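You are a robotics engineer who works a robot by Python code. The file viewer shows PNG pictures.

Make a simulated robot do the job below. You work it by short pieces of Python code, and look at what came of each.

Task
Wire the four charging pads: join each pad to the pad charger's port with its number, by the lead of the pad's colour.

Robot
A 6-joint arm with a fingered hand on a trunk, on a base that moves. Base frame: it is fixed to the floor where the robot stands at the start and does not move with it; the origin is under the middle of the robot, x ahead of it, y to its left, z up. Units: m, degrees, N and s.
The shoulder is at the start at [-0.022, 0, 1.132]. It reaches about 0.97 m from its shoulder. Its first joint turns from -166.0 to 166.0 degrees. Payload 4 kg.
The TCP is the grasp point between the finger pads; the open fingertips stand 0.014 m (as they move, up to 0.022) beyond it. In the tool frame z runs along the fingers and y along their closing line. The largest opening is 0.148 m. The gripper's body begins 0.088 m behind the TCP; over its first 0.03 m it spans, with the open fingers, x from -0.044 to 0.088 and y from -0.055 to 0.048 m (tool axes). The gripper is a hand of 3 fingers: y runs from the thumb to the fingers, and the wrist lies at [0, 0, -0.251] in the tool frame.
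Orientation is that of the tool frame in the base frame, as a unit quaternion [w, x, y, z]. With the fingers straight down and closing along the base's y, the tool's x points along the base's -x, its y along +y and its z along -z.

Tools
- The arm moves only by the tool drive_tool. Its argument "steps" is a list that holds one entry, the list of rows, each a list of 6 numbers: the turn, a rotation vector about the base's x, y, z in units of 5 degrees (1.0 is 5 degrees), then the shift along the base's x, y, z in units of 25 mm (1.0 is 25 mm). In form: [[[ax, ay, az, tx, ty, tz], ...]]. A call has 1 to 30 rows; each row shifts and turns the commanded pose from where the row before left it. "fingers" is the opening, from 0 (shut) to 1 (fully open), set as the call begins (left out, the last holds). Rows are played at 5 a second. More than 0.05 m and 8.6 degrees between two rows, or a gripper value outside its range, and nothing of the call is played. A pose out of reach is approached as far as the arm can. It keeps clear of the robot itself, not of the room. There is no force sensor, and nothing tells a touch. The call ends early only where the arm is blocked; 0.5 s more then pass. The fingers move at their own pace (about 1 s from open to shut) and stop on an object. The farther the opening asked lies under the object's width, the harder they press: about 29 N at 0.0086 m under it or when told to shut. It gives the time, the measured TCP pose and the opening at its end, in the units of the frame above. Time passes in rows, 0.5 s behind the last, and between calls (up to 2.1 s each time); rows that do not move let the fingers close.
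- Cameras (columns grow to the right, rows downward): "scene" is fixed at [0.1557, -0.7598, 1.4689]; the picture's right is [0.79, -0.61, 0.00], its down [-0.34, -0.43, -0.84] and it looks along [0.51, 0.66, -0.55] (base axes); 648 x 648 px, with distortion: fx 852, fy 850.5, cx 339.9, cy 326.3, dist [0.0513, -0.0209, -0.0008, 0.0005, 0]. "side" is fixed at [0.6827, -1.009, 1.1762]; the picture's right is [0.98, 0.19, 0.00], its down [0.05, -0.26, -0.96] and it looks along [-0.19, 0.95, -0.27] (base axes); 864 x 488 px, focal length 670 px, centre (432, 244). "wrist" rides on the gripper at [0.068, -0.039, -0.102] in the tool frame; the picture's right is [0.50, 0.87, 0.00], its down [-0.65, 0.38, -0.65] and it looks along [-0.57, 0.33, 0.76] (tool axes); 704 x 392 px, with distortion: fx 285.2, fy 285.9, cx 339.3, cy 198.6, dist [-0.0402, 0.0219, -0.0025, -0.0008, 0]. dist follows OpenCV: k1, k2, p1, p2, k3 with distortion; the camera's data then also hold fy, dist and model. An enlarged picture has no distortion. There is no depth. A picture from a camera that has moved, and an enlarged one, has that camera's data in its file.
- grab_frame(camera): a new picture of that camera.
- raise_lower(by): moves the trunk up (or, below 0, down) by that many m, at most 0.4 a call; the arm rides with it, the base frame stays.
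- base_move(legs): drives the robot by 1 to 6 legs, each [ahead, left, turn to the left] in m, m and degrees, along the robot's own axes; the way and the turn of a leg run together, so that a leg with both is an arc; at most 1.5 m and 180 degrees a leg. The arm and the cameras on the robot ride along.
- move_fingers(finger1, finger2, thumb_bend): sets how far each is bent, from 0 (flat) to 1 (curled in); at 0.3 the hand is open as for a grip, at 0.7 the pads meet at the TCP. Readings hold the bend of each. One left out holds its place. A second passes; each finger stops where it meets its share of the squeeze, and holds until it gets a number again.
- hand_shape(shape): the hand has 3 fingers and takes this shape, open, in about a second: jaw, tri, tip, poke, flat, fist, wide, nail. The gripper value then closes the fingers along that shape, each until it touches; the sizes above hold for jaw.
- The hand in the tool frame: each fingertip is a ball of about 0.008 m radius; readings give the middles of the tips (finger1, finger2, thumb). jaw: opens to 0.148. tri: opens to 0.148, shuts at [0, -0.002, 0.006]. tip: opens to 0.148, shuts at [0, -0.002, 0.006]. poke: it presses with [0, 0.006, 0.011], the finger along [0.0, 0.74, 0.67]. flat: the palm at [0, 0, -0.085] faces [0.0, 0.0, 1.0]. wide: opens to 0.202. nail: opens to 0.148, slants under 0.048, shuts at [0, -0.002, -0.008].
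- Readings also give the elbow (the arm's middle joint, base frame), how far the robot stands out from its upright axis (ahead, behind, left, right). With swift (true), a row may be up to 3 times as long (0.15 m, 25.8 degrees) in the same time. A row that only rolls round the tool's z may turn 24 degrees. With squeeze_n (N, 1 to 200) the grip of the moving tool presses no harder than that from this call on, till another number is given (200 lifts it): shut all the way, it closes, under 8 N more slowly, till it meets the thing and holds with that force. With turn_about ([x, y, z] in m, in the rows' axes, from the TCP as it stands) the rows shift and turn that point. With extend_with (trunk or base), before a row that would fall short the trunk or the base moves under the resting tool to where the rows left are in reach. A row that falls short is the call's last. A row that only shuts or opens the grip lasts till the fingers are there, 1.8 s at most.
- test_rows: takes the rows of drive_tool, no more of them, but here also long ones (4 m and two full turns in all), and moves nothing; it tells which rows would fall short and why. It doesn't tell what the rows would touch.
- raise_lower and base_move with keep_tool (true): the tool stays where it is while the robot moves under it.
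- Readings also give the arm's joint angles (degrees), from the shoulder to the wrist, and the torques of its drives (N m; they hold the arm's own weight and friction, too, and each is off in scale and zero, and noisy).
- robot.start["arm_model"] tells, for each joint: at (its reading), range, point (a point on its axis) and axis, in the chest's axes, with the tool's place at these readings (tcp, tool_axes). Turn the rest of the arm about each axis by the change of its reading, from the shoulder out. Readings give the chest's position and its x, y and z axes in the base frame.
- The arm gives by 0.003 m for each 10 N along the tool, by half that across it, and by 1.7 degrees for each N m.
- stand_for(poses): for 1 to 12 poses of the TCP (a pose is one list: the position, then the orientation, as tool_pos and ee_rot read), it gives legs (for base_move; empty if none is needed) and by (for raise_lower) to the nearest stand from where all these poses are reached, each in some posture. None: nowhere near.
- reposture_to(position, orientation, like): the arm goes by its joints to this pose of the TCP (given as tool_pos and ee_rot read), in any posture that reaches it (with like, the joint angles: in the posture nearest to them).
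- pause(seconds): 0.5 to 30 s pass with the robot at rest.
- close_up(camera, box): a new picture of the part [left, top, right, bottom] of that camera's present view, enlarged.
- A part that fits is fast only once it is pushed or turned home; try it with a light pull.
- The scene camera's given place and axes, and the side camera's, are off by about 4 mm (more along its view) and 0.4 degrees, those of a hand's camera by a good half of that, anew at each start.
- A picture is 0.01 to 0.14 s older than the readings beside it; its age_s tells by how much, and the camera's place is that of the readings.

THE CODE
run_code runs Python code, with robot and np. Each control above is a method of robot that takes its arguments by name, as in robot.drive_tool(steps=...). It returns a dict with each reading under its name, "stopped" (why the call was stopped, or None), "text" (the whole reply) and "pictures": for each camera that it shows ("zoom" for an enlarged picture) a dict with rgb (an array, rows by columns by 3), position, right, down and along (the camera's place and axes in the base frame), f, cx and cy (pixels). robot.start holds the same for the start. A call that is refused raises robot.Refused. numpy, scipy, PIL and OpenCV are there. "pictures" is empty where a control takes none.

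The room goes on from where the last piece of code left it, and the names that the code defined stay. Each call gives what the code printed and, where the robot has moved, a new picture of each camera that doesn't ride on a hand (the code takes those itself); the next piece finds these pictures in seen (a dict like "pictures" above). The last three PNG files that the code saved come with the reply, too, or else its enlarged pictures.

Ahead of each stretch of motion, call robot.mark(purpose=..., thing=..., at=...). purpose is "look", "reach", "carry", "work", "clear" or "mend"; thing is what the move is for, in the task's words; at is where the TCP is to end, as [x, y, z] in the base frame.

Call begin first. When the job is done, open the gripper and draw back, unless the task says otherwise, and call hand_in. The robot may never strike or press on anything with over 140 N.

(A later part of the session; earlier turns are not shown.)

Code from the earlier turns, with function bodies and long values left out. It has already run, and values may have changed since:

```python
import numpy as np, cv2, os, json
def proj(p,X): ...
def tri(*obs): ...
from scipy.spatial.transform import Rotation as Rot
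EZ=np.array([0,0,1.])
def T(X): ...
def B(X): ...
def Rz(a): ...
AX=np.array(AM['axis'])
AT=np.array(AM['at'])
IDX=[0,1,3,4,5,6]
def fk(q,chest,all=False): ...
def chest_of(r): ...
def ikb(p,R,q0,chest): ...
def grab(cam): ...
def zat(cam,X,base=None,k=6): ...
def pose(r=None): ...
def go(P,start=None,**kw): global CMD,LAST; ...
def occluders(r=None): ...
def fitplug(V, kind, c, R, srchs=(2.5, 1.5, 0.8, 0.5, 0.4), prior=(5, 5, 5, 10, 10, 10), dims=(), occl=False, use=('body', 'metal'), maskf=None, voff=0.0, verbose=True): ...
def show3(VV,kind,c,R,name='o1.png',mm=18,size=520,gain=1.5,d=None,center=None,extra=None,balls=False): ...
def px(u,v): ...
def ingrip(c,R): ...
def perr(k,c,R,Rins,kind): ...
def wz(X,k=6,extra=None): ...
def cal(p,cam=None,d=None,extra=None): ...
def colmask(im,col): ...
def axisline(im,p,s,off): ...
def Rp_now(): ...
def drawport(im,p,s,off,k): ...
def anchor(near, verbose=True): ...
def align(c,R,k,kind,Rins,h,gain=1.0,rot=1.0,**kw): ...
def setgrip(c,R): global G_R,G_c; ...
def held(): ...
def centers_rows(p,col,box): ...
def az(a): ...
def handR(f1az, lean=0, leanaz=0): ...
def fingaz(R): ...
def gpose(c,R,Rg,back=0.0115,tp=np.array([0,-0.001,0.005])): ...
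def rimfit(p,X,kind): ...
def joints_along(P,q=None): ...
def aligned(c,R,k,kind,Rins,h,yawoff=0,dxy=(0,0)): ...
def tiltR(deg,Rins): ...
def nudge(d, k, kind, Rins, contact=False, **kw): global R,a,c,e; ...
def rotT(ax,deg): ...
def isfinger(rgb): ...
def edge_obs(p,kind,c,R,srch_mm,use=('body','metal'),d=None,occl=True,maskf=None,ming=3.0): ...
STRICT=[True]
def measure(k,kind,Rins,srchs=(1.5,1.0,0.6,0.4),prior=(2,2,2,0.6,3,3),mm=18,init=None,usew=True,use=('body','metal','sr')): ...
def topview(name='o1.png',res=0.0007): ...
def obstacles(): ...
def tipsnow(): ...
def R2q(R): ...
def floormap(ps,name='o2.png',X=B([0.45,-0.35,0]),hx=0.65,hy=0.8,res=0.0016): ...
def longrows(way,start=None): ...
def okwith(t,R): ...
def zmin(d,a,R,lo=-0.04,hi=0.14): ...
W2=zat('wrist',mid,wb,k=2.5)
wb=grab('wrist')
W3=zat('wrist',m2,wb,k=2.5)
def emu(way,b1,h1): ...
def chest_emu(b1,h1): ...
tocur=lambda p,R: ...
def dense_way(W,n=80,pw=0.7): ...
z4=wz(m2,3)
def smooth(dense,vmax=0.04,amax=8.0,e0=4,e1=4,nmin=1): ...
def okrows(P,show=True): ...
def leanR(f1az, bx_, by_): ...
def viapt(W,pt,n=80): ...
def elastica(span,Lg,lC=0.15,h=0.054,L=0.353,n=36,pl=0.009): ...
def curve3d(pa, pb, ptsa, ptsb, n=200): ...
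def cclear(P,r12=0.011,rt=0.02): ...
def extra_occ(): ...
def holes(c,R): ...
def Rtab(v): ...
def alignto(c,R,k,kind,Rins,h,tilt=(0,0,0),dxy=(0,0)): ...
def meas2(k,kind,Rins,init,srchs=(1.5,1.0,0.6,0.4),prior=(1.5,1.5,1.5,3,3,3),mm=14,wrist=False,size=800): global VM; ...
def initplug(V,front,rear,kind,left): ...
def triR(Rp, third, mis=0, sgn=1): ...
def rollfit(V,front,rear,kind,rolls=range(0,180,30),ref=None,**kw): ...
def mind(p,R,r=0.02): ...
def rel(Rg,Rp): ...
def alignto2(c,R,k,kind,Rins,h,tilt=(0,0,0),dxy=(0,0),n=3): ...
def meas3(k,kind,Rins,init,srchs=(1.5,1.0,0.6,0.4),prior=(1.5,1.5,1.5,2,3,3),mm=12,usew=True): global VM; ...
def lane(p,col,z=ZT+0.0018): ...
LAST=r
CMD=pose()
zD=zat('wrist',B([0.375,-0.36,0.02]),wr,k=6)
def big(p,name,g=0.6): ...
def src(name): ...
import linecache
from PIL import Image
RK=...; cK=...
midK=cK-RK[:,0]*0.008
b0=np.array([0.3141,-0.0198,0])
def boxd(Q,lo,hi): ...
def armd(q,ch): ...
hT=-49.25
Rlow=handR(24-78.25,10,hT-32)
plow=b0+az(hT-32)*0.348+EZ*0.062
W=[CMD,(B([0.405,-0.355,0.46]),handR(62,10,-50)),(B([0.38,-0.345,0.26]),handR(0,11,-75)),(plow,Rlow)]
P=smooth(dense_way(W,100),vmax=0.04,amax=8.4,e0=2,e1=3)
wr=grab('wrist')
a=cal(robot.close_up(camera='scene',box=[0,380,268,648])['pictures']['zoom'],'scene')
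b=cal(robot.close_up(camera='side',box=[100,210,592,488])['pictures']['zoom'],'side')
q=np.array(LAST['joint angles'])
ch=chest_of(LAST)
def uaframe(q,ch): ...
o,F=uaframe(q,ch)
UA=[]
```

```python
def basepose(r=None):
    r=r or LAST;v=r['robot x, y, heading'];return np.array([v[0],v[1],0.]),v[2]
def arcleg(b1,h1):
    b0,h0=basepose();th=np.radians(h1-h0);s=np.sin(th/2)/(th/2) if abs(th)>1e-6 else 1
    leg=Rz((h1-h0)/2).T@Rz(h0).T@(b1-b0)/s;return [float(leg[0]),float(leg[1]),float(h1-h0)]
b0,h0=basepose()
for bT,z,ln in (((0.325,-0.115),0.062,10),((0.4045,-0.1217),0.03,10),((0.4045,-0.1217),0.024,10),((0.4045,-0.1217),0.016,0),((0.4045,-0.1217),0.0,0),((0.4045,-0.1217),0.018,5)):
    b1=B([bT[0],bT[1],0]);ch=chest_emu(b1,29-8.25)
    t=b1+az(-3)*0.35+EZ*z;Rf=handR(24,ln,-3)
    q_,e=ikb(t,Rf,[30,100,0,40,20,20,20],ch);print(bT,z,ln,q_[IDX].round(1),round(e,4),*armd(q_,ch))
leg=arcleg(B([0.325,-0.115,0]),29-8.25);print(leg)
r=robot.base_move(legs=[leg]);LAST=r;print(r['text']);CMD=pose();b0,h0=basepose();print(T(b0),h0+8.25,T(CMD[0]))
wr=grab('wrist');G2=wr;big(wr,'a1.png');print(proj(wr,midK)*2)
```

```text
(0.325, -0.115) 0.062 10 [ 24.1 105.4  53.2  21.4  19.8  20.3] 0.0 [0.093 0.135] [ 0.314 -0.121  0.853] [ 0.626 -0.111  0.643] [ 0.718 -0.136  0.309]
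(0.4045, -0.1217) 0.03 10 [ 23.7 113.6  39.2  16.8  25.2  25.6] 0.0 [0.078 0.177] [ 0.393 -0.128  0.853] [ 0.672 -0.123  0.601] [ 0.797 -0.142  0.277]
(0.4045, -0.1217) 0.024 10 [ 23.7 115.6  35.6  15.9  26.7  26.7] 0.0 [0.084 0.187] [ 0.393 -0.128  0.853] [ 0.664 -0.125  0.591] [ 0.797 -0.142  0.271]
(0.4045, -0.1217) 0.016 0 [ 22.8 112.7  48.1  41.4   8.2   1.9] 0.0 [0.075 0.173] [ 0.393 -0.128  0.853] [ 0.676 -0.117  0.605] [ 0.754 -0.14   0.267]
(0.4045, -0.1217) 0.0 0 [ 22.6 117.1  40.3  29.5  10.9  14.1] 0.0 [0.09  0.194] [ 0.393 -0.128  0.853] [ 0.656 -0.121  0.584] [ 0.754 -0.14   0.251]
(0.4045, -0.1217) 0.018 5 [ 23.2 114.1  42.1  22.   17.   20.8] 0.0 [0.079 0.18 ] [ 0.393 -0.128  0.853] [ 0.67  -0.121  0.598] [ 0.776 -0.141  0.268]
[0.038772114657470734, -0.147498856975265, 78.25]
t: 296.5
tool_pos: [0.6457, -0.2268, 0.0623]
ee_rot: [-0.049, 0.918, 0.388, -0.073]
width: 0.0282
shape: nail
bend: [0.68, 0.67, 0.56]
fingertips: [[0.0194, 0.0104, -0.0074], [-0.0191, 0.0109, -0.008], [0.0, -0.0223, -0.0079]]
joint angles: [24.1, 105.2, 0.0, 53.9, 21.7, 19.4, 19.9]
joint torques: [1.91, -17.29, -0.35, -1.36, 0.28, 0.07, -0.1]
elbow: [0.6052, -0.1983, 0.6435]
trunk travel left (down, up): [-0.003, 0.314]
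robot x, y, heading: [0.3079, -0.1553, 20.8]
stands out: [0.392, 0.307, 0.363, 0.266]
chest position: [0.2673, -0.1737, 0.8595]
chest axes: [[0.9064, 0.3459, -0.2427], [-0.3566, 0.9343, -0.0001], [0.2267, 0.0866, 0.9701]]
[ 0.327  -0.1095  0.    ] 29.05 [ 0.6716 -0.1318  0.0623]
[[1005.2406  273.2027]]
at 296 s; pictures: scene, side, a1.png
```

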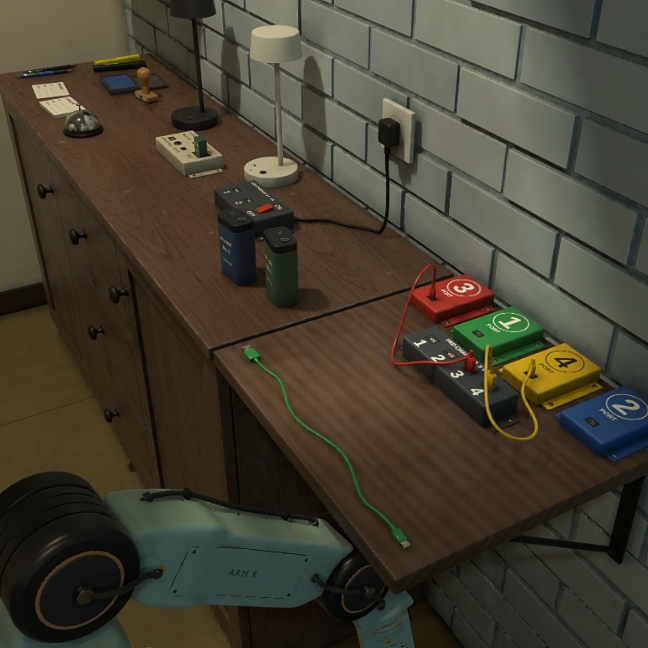

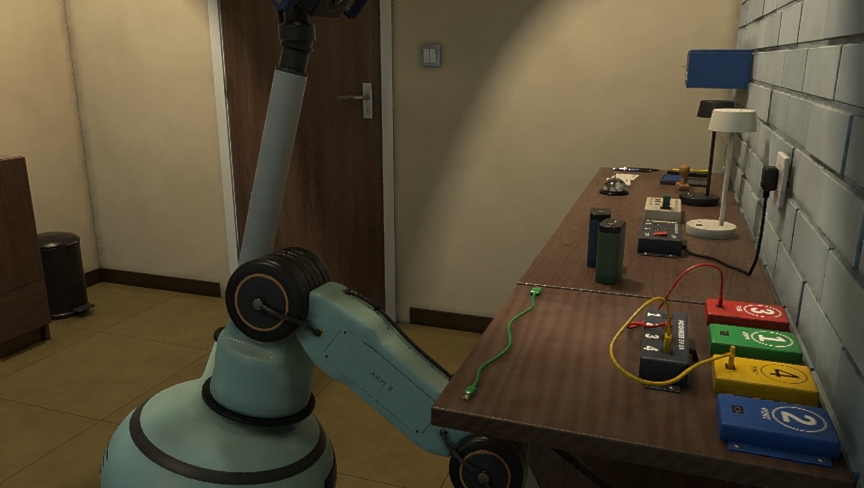

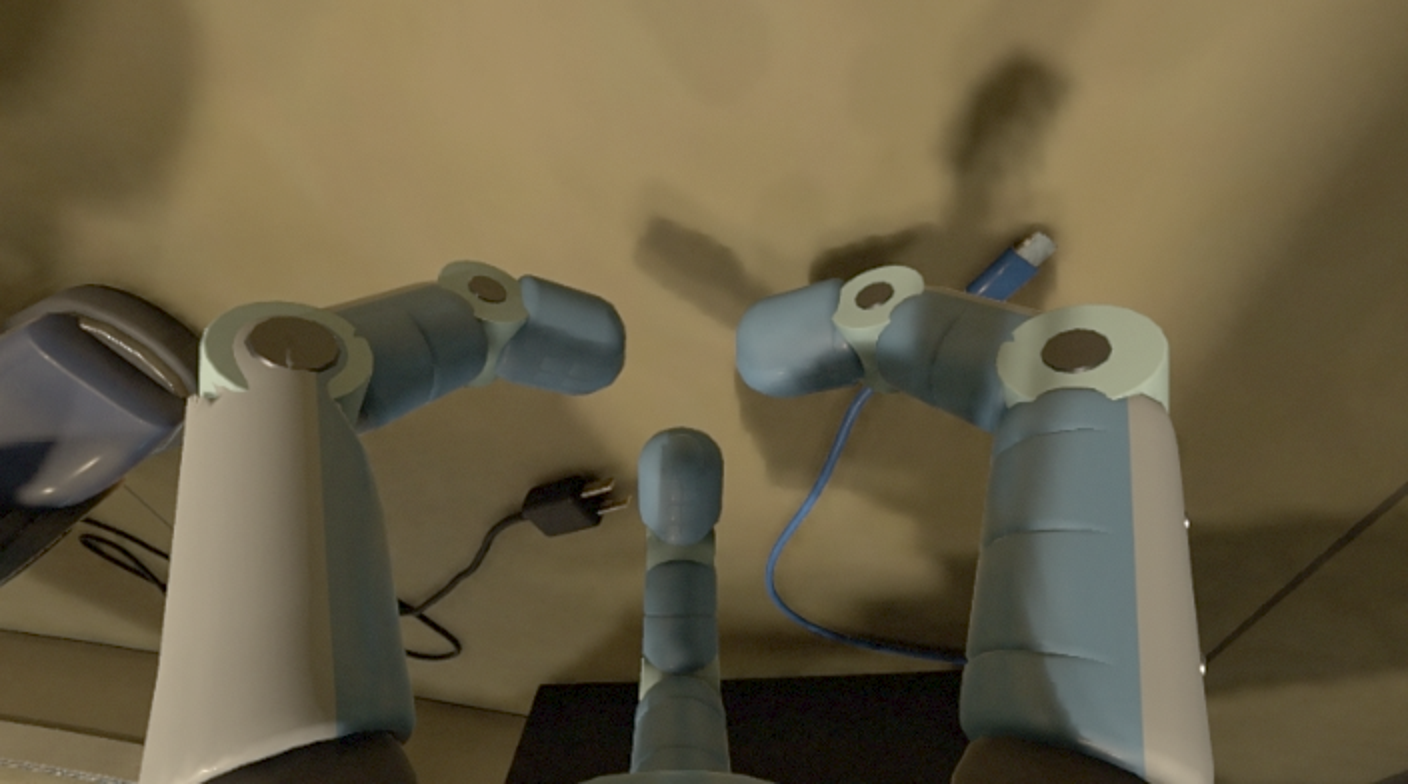

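```python
zK=zat('wrist',midK,wr,k=5)
STRICT[0]=False
cK2,RK2,d,VV=fitplug([zK],'C',cK,RK,occl=occluders(),srchs=(3,2,1.5,1.0,0.6,0.4),prior=(4,4,0.2,0.5,0.5,10),use=('body','metal'));STRICT[0]=True
show3([zK],'C',cK2,RK2,mm=26,size=700,gain=2.0,name='a1.png')
hdK=np.degrees(np.arctan2(*T(RK2[:,0])[[1,0]]));print(hdK,T(cK2-RK2[:,0]*0.008))
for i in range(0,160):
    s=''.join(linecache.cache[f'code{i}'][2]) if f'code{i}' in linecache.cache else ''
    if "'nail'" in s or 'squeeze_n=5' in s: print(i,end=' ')
```

```text
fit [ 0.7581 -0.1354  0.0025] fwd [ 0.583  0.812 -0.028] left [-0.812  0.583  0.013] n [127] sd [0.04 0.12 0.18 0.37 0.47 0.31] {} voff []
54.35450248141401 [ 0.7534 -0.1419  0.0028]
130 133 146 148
at 296 s; pictures: a1.png
```

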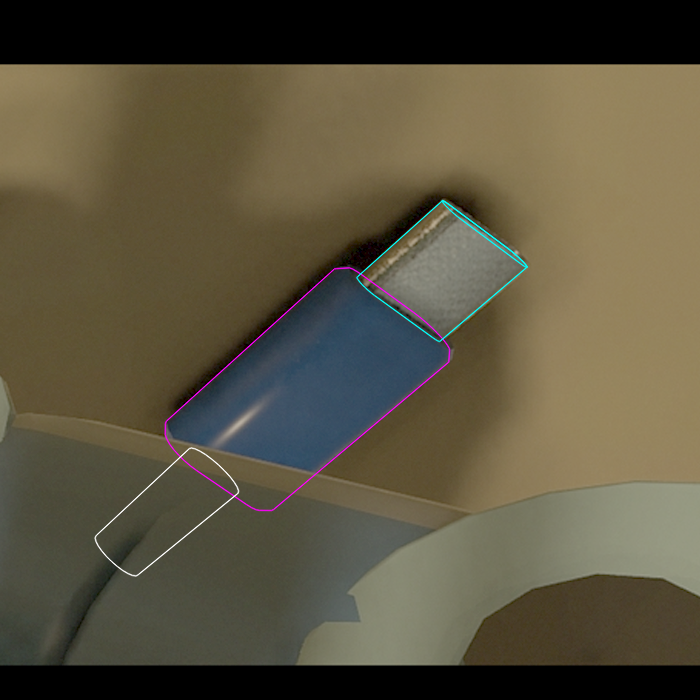

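```python
big(z4,'a1.png');zn=zat('wrist',pose()[0]+pose()[1]@np.array([0,0,-0.004]),wr,k=3.5);big(zn,'a2.png')
```

```text
at 296 s; pictures: a1.png, a2.png
```

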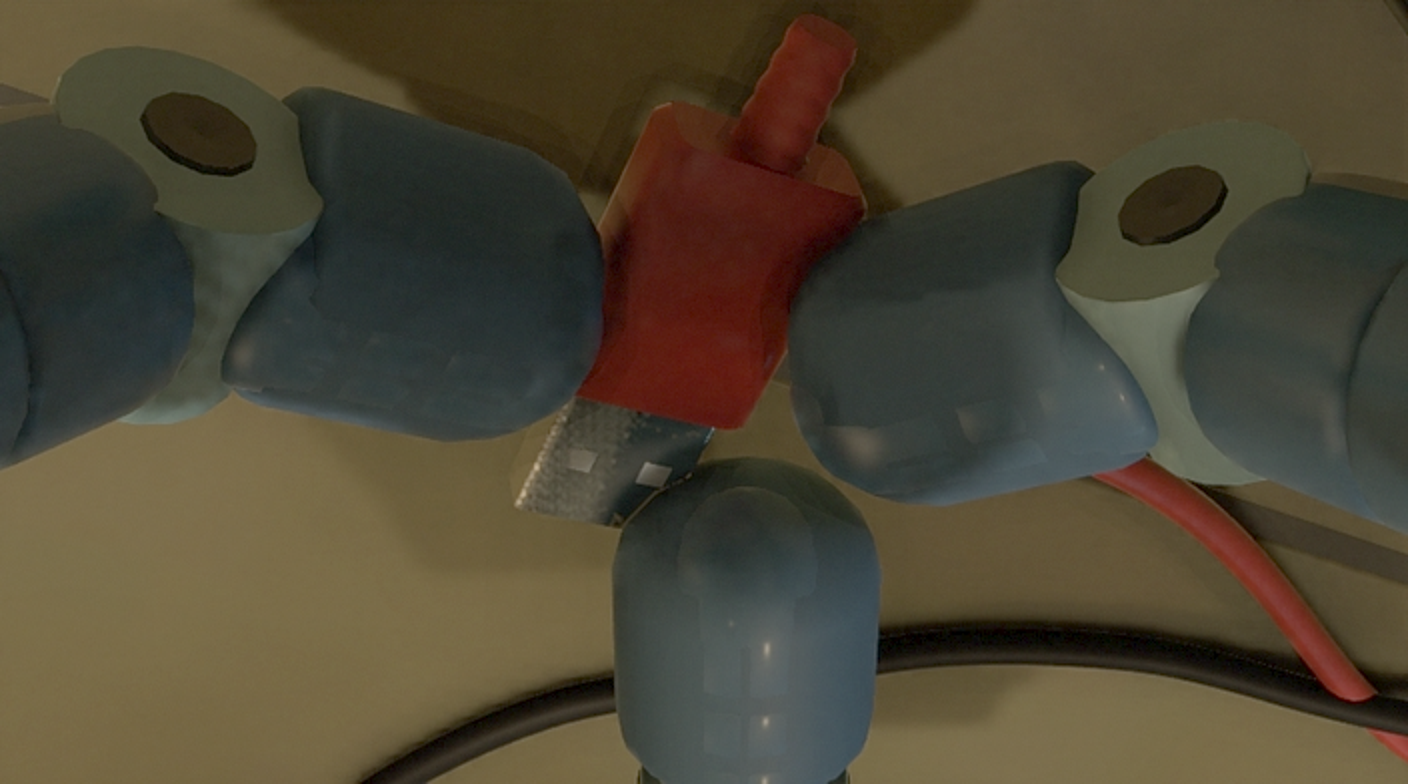

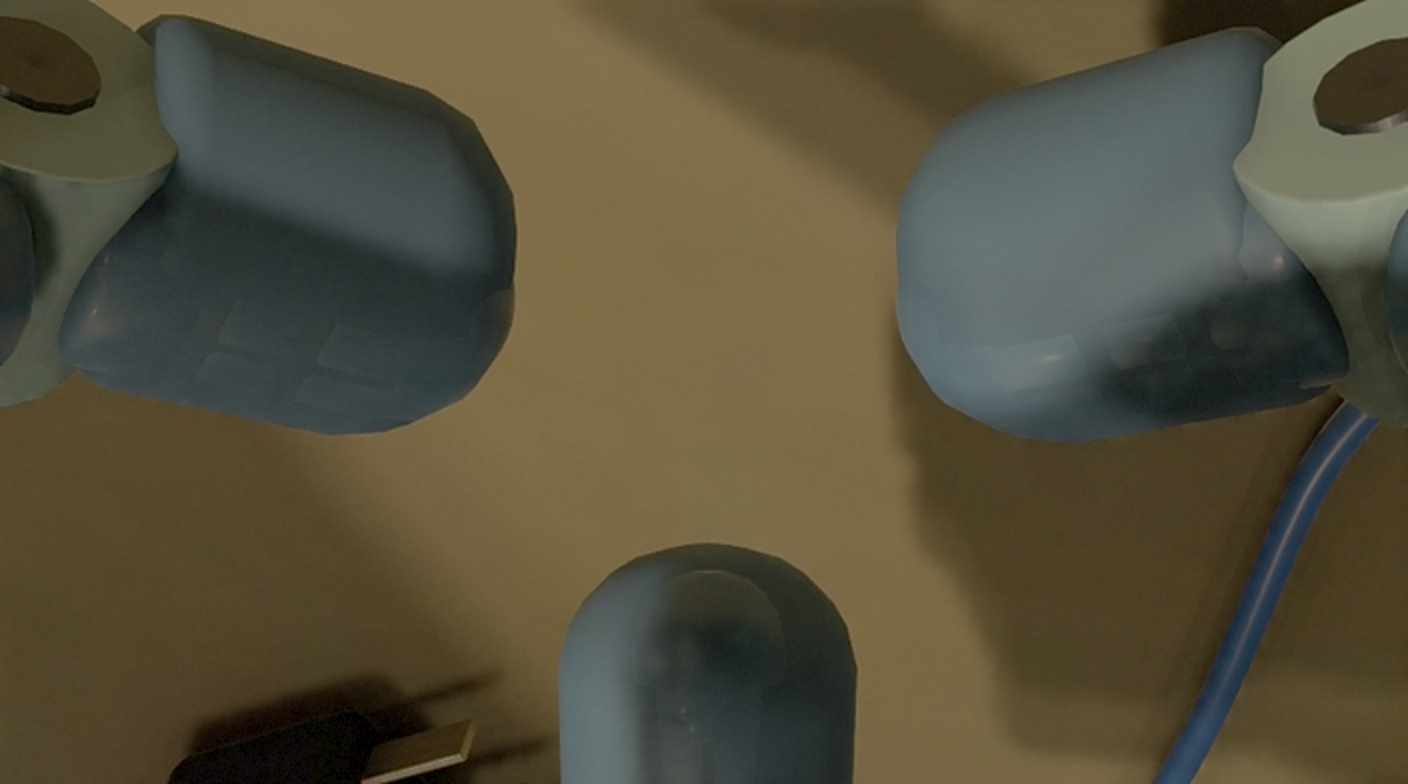

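```python
big(W2,'a1.png');big(W3,'a2.png')
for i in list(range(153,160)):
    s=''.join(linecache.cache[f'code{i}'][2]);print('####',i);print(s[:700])
```

```text
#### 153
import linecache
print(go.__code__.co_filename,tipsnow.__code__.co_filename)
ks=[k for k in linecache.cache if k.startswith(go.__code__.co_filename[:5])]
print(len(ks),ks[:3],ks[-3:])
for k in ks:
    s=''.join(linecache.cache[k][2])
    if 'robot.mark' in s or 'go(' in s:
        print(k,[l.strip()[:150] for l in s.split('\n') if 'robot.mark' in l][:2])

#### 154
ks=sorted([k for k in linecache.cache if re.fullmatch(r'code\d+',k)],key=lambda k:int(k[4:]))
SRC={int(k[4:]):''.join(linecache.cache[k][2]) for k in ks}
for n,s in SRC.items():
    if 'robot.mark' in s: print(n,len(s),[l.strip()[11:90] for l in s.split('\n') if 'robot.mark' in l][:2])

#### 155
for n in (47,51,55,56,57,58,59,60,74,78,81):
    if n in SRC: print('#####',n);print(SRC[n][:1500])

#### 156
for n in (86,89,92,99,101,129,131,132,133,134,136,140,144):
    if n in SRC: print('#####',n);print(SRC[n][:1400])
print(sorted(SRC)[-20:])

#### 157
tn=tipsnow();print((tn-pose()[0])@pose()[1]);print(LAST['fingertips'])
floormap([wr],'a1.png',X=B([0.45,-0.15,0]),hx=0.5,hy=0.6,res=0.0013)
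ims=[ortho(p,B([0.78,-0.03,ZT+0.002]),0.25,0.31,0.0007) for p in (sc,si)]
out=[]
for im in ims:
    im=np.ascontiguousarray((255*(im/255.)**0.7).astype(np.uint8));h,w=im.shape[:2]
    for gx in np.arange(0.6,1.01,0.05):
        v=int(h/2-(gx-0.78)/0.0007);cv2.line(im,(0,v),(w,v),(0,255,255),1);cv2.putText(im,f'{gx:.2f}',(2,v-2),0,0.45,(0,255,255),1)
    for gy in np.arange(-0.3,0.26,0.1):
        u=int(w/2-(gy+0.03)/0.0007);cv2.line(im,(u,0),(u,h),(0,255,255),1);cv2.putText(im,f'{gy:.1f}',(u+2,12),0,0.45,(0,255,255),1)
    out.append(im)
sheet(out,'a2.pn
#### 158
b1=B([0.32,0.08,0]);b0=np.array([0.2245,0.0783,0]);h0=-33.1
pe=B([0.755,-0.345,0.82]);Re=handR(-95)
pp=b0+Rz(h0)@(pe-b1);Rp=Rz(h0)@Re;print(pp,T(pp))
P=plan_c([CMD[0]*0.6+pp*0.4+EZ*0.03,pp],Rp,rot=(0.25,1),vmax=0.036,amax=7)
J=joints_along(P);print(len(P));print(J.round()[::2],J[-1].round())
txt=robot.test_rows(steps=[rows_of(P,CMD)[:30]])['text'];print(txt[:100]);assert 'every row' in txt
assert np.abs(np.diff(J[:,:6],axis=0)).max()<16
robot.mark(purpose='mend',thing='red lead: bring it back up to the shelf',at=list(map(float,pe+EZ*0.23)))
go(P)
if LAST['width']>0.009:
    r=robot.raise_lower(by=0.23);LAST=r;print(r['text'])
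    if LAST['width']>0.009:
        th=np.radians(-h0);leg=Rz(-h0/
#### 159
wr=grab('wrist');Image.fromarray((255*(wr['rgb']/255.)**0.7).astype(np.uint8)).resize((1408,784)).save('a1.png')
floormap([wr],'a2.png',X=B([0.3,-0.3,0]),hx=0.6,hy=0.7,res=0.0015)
at 296 s; pictures: a1.png, a2.png
```

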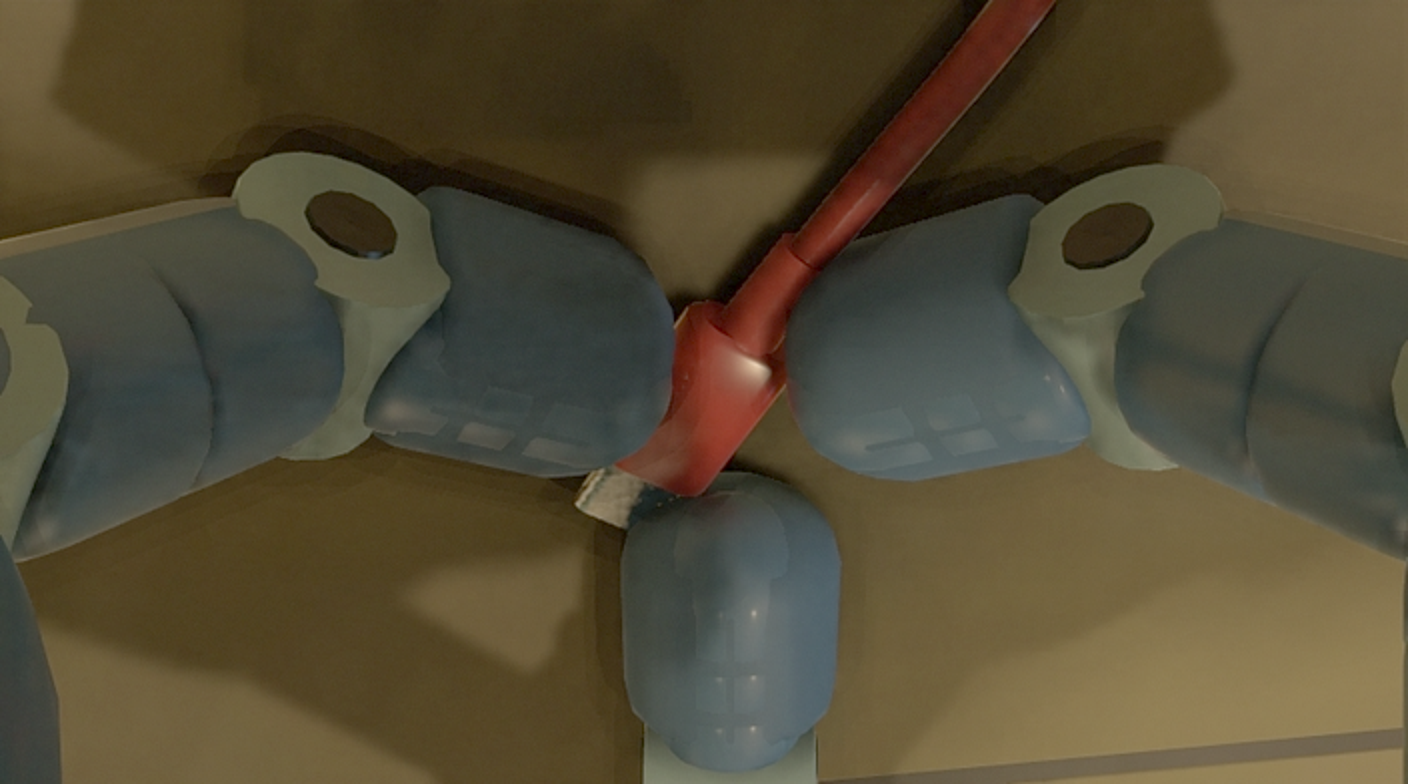

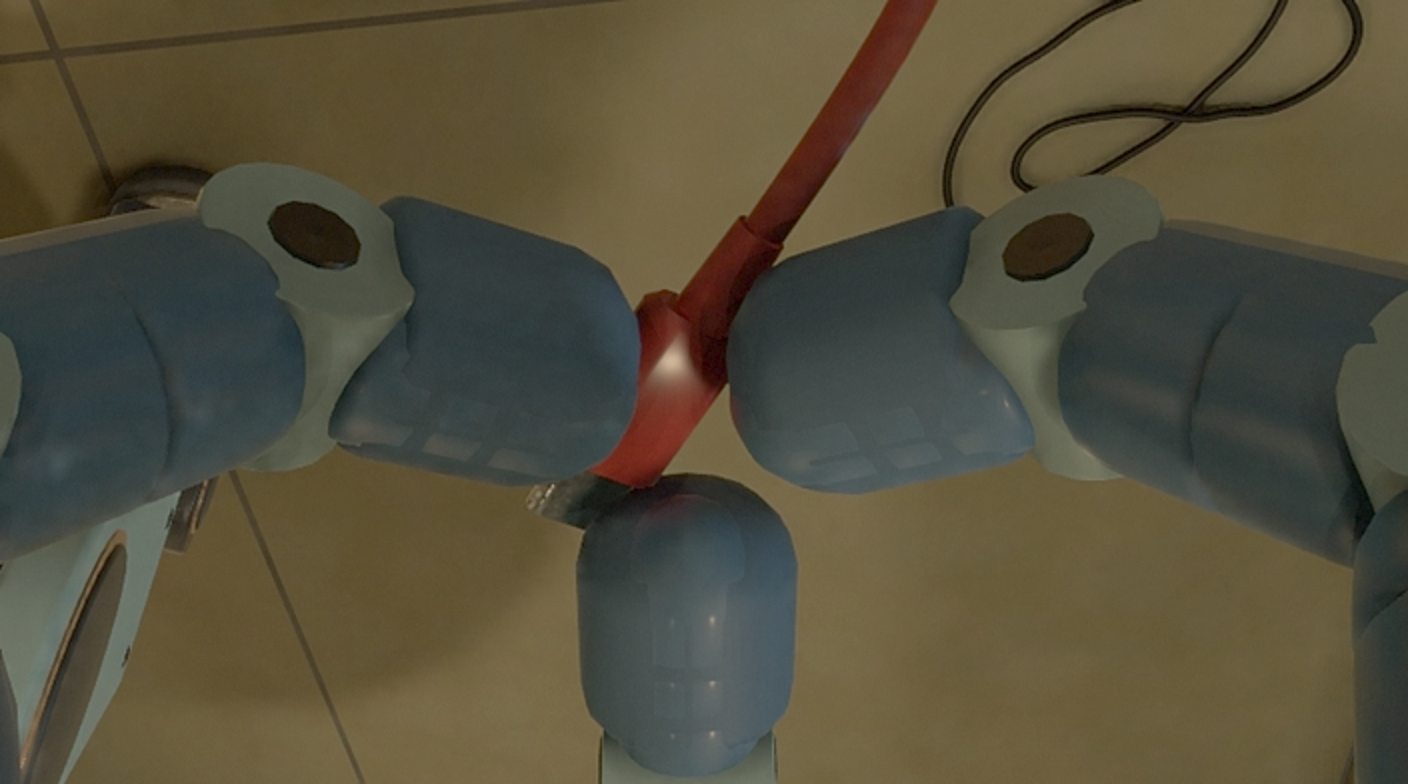

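```python
midK=cK2-RK2[:,0]*0.00825;Rf=handR(hdK-30)
gK=midK-Rf@np.array([0,-0.0035,0]);gK[2]=0
b0,h0=basepose();pl=b0+az(-3)*0.348+EZ*0.018
P=smooth(dense_way([CMD,(pl+EZ*0.016,handR(hdK-30,4,-3)),(pl,Rf)]),vmax=0.016,amax=4,e0=1,e1=2);okrows(P)
go(P)
d=gK-pose()[0];d[2]=0;leg=arcleg(b0+d,h0);print(leg,T(b0+d))
r=robot.base_move(legs=[leg]);LAST=r;print(r['text']);CMD=pose();b0,h0=basepose();print(T(b0),h0+8.25,T(CMD[0]),T(CMD[0]-gK))
wr=grab('wrist');G3=wr;zK3=zat('wrist',midK+EZ*0.004,wr,k=3)
STRICT[0]=False
cK3,RK3,d,VV=fitplug([zK3],'C',cK2,RK2,occl=occluders(),srchs=(3,2,1.5,1.0,0.6,0.4),prior=(4,4,0.2,0.5,0.5,10),use=('body','metal','sr'));STRICT[0]=True
ingrip(cK3,RK3)
show3([zK3],'C',cK3,RK3,mm=34,size=800,gain=2.0,name='a1.png',balls=True,center=midK+EZ*0.008)
```

```text
5 joints min [ 22. 106.  50.  24.   8.  -2.   0.] max [ 24. 112.  54.  45.  17.  18.   0.] step 7.0 every row is in reach
t 297.8 T [ 0.6747 -0.1278  0.0185] err mm [ 0.2 -0.1  0.5] deg [-0.24  0.39  0.16] w 0.0282 [0.68, 0.67, 0.56] [[0.0194, 0.0104, -0.0074], [-0.0191, 0.0109, -0.008], [0.0, -0.0223, -0.0079]] [22.3, 112.1, 0.0, 49.0, 39.3, 8.1, 3.9]
[0.06321630279115739, -0.053732527958013726, 0.0] [ 0.4084 -0.1259  0.    ]
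t: 299.1
tool_pos: [0.7264, -0.2517, 0.0179]
ee_rot: [0.0, 0.92, 0.393, -0.004]
width: 0.0282
shape: nail
bend: [0.68, 0.67, 0.56]
fingertips: [[0.0194, 0.0104, -0.0074], [-0.0191, 0.0109, -0.008], [0.0, -0.0223, -0.0079]]
joint angles: [22.3, 112.1, 0.0, 48.9, 39.1, 8.2, 4.1]
joint torques: [1.34, -15.61, -0.73, -1.64, 0.31, -0.1, -0.12]
elbow: [0.6536, -0.2155, 0.6076]
trunk travel left (down, up): [-0.003, 0.314]
robot x, y, heading: [0.383, -0.1839, 21.0]
stands out: [0.373, 0.307, 0.363, 0.26]
chest position: [0.3437, -0.2013, 0.8602]
chest axes: [[0.9063, 0.3461, -0.2427], [-0.3567, 0.9342, 0.0], [0.2267, 0.0866, 0.9701]]
[ 0.4054 -0.127   0.    ] 29.25 [ 0.755  -0.1449  0.0179] [-0.0011 -0.0007  0.0179]
fit [ 0.7579 -0.1342  0.0021] fwd [ 0.573  0.819 -0.007] left [-0.819  0.573  0.018] n [171] sd [0.08 0.05 0.16 0.42 0.24 0.11] {} voff []
balls in plug frame (fwd,left,up) mm [[8.8, -13.9, 23.3], [-29.7, -14.1, 23.9], [-10.3, 19.0, 23.3]] tool z in plug [-0.001 -0.015 -1.   ] tool x [ 1.    -0.009 -0.   ]
at 299 s; pictures: scene, side, a1.png
```

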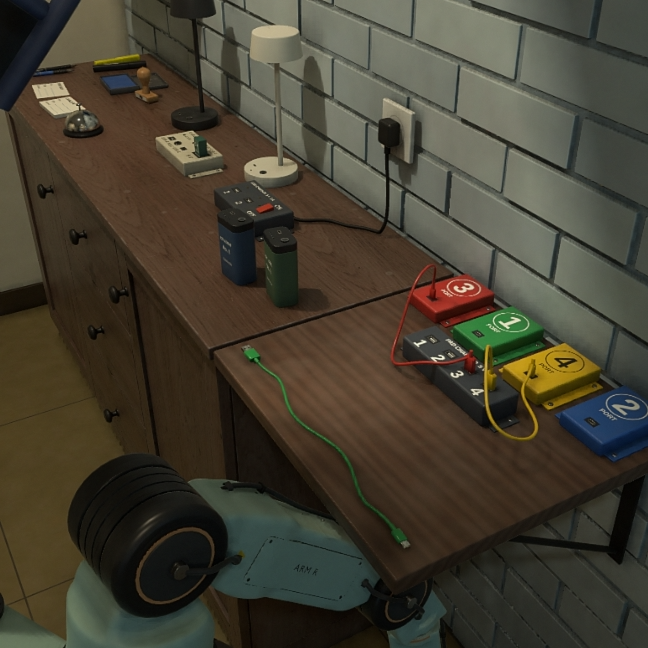

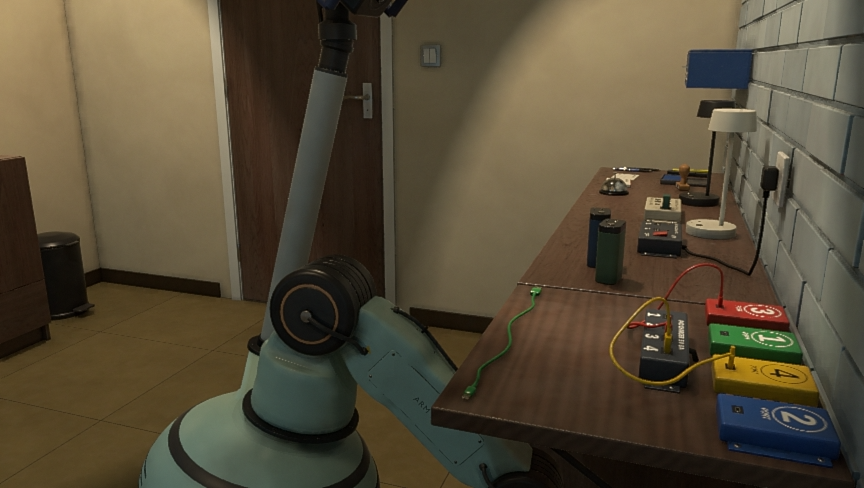

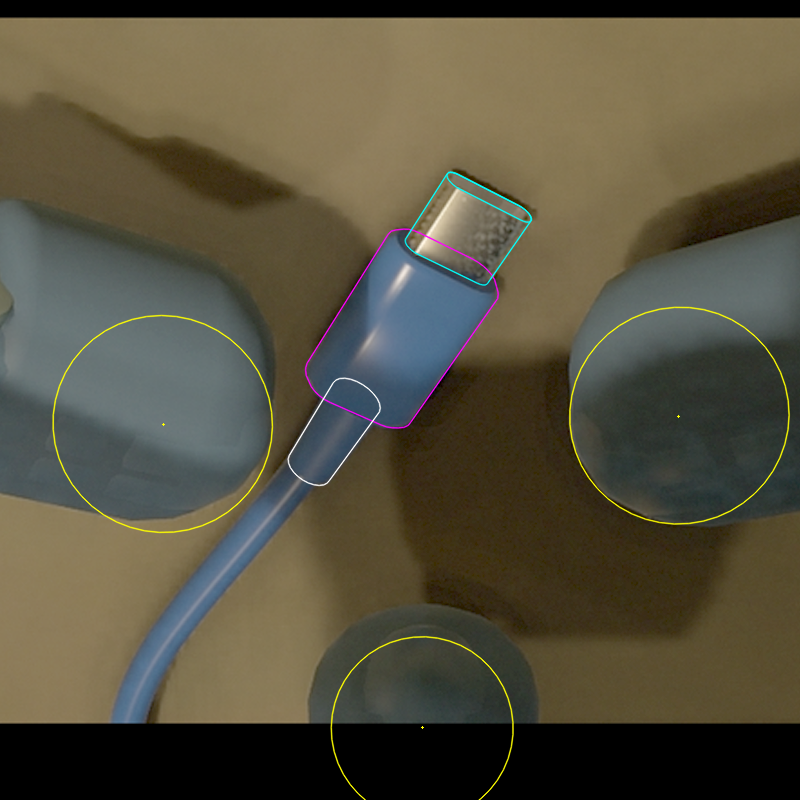

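```python
p,Rt=CMD;dxy=RK3[:,0]*0.0025+RK3[:,1]*0.0002;dxy[2]=0
tqf=np.array(LAST['joint torques']);z0=p[2]
P=[(np.r_[(p+dxy*a)[:2],z],Rt) for a,z in ((0.7,0.0135),(1,0.008),(1,0.004),(1,0.002),(1,0.0008))];okrows(P)
r=go(P);print(np.array(r['joint torques'])-tqf);ingrip(cK3,RK3)
wr=grab('wrist');zK4=zat('wrist',midK+EZ*0.004,wr,k=3)
STRICT[0]=False
cK4,RK4,d,VV=fitplug([zK4],'C',cK3,RK3,occl=occluders(),srchs=(2,1.5,1.0,0.6,0.4),prior=(4,4,0.2,0.5,0.5,10),use=('body','metal','sr'));STRICT[0]=True
ingrip(cK4,RK4)
show3([zK4],'C',cK4,RK4,mm=30,size=800,gain=2.0,name='a1.png',balls=True,center=midK+EZ*0.003)
```

```text
5 joints min [ 22. 113.  40.  26.   9.   9.   0.] max [ 22. 117.  47.  34.  12.  18.   0.] step 4.0 every row is in reach
t 300.3 T [ 0.7566 -0.142   0.0002] err mm [ 0.3  0.7 -0.6] deg [ 0.1   0.06 -0.  ] w 0.0282 [0.68, 0.67, 0.56] [[0.0194, 0.0104, -0.0074], [-0.0191, 0.0109, -0.008], [0.0, -0.0223, -0.0079]] [21.9, 117.0, 0.0, 39.9, 26.0, 11.5, 17.8]
[ 0.78 -0.41 -0.05 -0.04  0.   -0.04 -0.01]
balls in plug frame (fwd,left,up) mm [[12.2, -13.9, 5.6], [-26.3, -14.1, 6.2], [-6.9, 18.9, 5.7]] tool z in plug [ 0.    -0.013 -1.   ] tool x [ 1.    -0.009  0.   ]
fit [ 0.7571 -0.1342  0.0025] fwd [ 0.574  0.818 -0.021] left [-0.818  0.575  0.015] n [166] sd [0.1  0.06 0.16 0.43 0.21 0.11] {} voff []
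balls in plug frame (fwd,left,up) mm [[12.6, -14.6, 5.4], [-25.9, -14.8, 5.4], [-6.5, 18.3, 5.3]] tool z in plug [ 0.015 -0.01  -1.   ] tool x [ 1.    -0.007  0.015]
at 300 s; pictures: scene, side, a1.png
```

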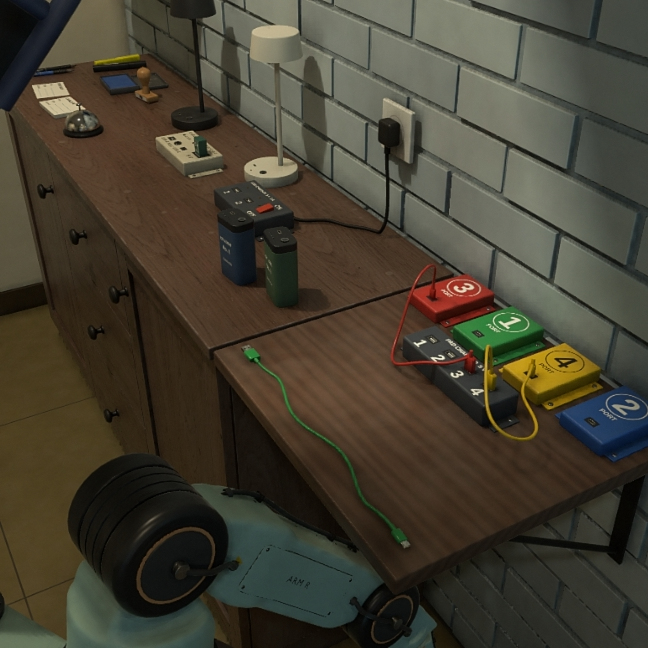

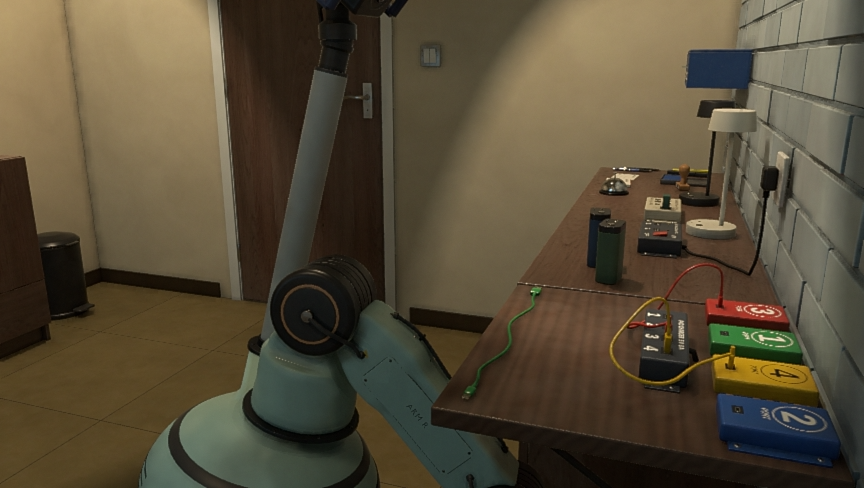

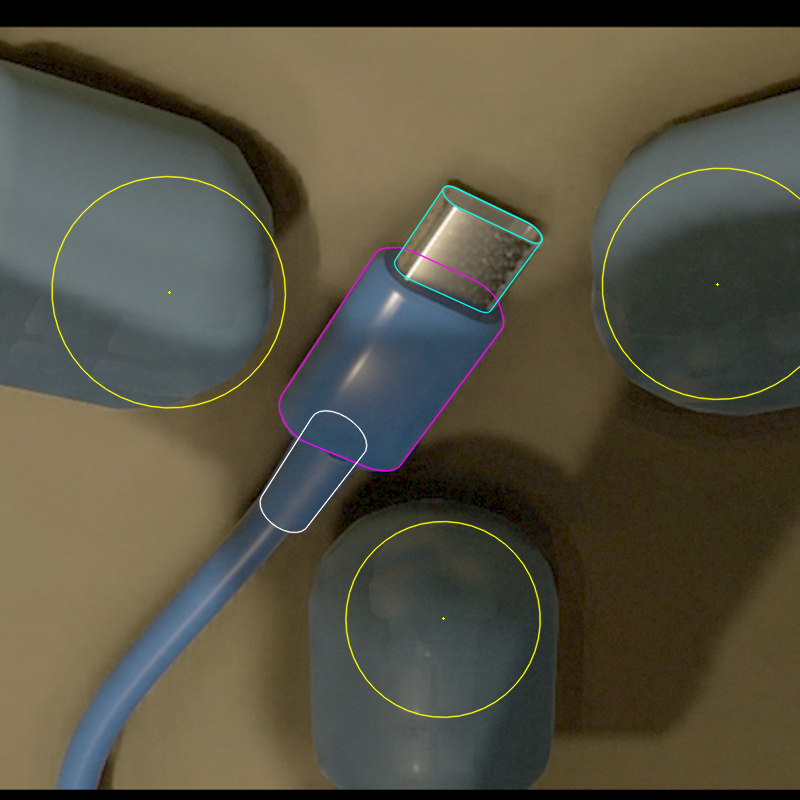

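```python
p,Rt=CMD;tq1=np.array(LAST['joint torques'])
P=[(p-RK3[:,0]*0.0012*np.array([1,1,0])-EZ*0.0022,Rt)];okrows(P)
r=go(P);print(np.array(r['joint torques'])-tq1);ingrip(cK4,RK4)
```

```text
1 joints min [ 22. 118.  39.  25.  12.  18.   0.] max [ 22. 118.  39.  25.  12.  18.   0.] step 0 every row is in reach
t 300.9 T [ 0.7575 -0.1427 -0.0005] err mm [1.9 1.  0.9] deg [-0.04 -0.16  0.  ] w 0.0283 [0.68, 0.68, 0.56] [[0.0193, 0.0108, -0.0087], [-0.0191, 0.0109, -0.008], [0.0, -0.0223, -0.0079]] [22.0, 117.3, 0.0, 39.5, 25.8, 11.6, 17.8]
[ 0.07  1.38  0.1   0.41 -0.03  0.06 -0.01]
balls in plug frame (fwd,left,up) mm [[12.5, -16.1, 6.1], [-25.9, -15.9, 4.8], [-6.6, 17.2, 4.5]] tool z in plug [ 0.015 -0.014 -1.   ] tool x [ 1.    -0.007  0.015]
at 301 s; pictures: scene, side
```

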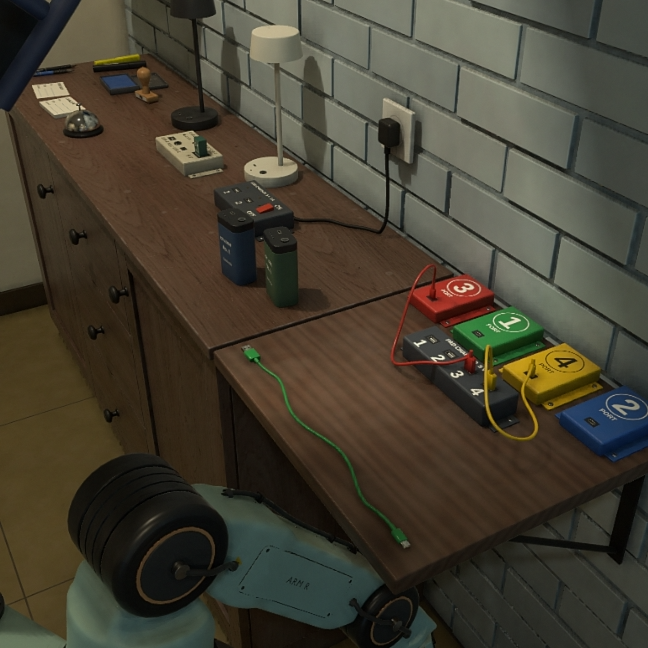

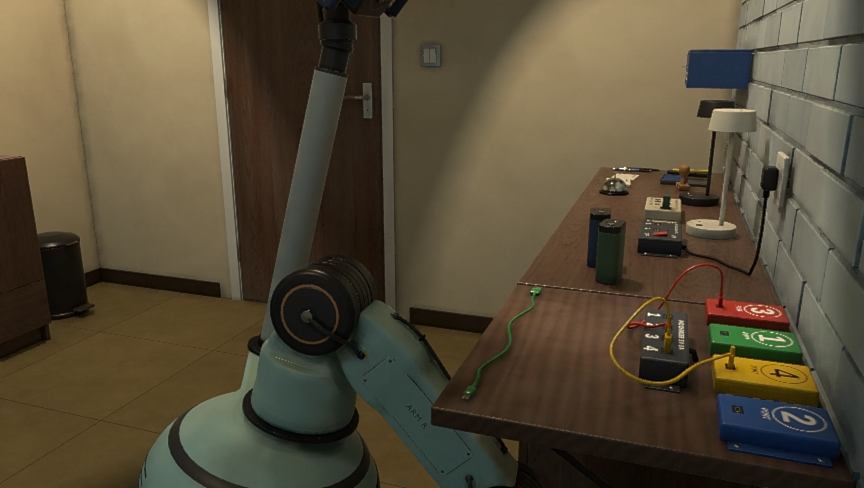

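```python
zpre=wz(midK+EZ*0.004,3)
r=go([CMD],fingers=0,squeeze_n=5);print(np.array(r['joint torques'])-tq1);ingrip(cK4,RK4)
zcl=wz(midK+EZ*0.004,3)
p,Rt=CMD
robot.mark(purpose='mend',thing='blue lead: draw it out from under the shelf',at=list(map(float,B([0.32,-0.345,0.04]))))
r=go([(p+EZ*d,Rt) for d in (0.004,0.011,0.018)])
m2=pose()[0]+pose()[1]@np.array([0,-0.0035,-0.003]);zl=wz(m2,3)
big(zpre,'a1.png');big(zcl,'a2.png');big(zl,'a3.png')
```

```text
t 301.6 T [ 0.7572 -0.1429 -0.0005] err mm [1.7 0.8 0.9] deg [ 0.06 -0.1  -0.11] w 0.0165 [0.71, 0.71, 0.59] [[0.0127, 0.008, -0.0076], [-0.0128, 0.0079, -0.0083], [0.0007, -0.0161, -0.008]] [22.0, 117.3, 0.0, 39.5, 25.9, 11.6, 17.7]
[-0.67  1.06  0.11  0.28 -0.02 -0.04 -0.01]
balls in plug frame (fwd,left,up) mm [[5.5, -13.2, 4.8], [-20.0, -12.8, 5.1], [-6.2, 11.0, 4.7]] tool z in plug [ 0.016 -0.013 -1.   ] tool x [ 1.    -0.009  0.016]
t 302.6 T [ 0.7568 -0.1426  0.0172] err mm [1.2 1.1 0.6] deg [ 0.06 -0.1  -0.11] w 0.0138 [0.73, 0.72, 0.59] [[0.0112, 0.0073, -0.0087], [-0.0123, 0.0064, -0.0091], [0.0002, -0.0151, -0.0086]] [22.2, 112.5, 0.0, 48.1, 37.4, 8.4, 5.9]
at 303 s; pictures: scene, side, a1.png, a2.png, a3.png
```

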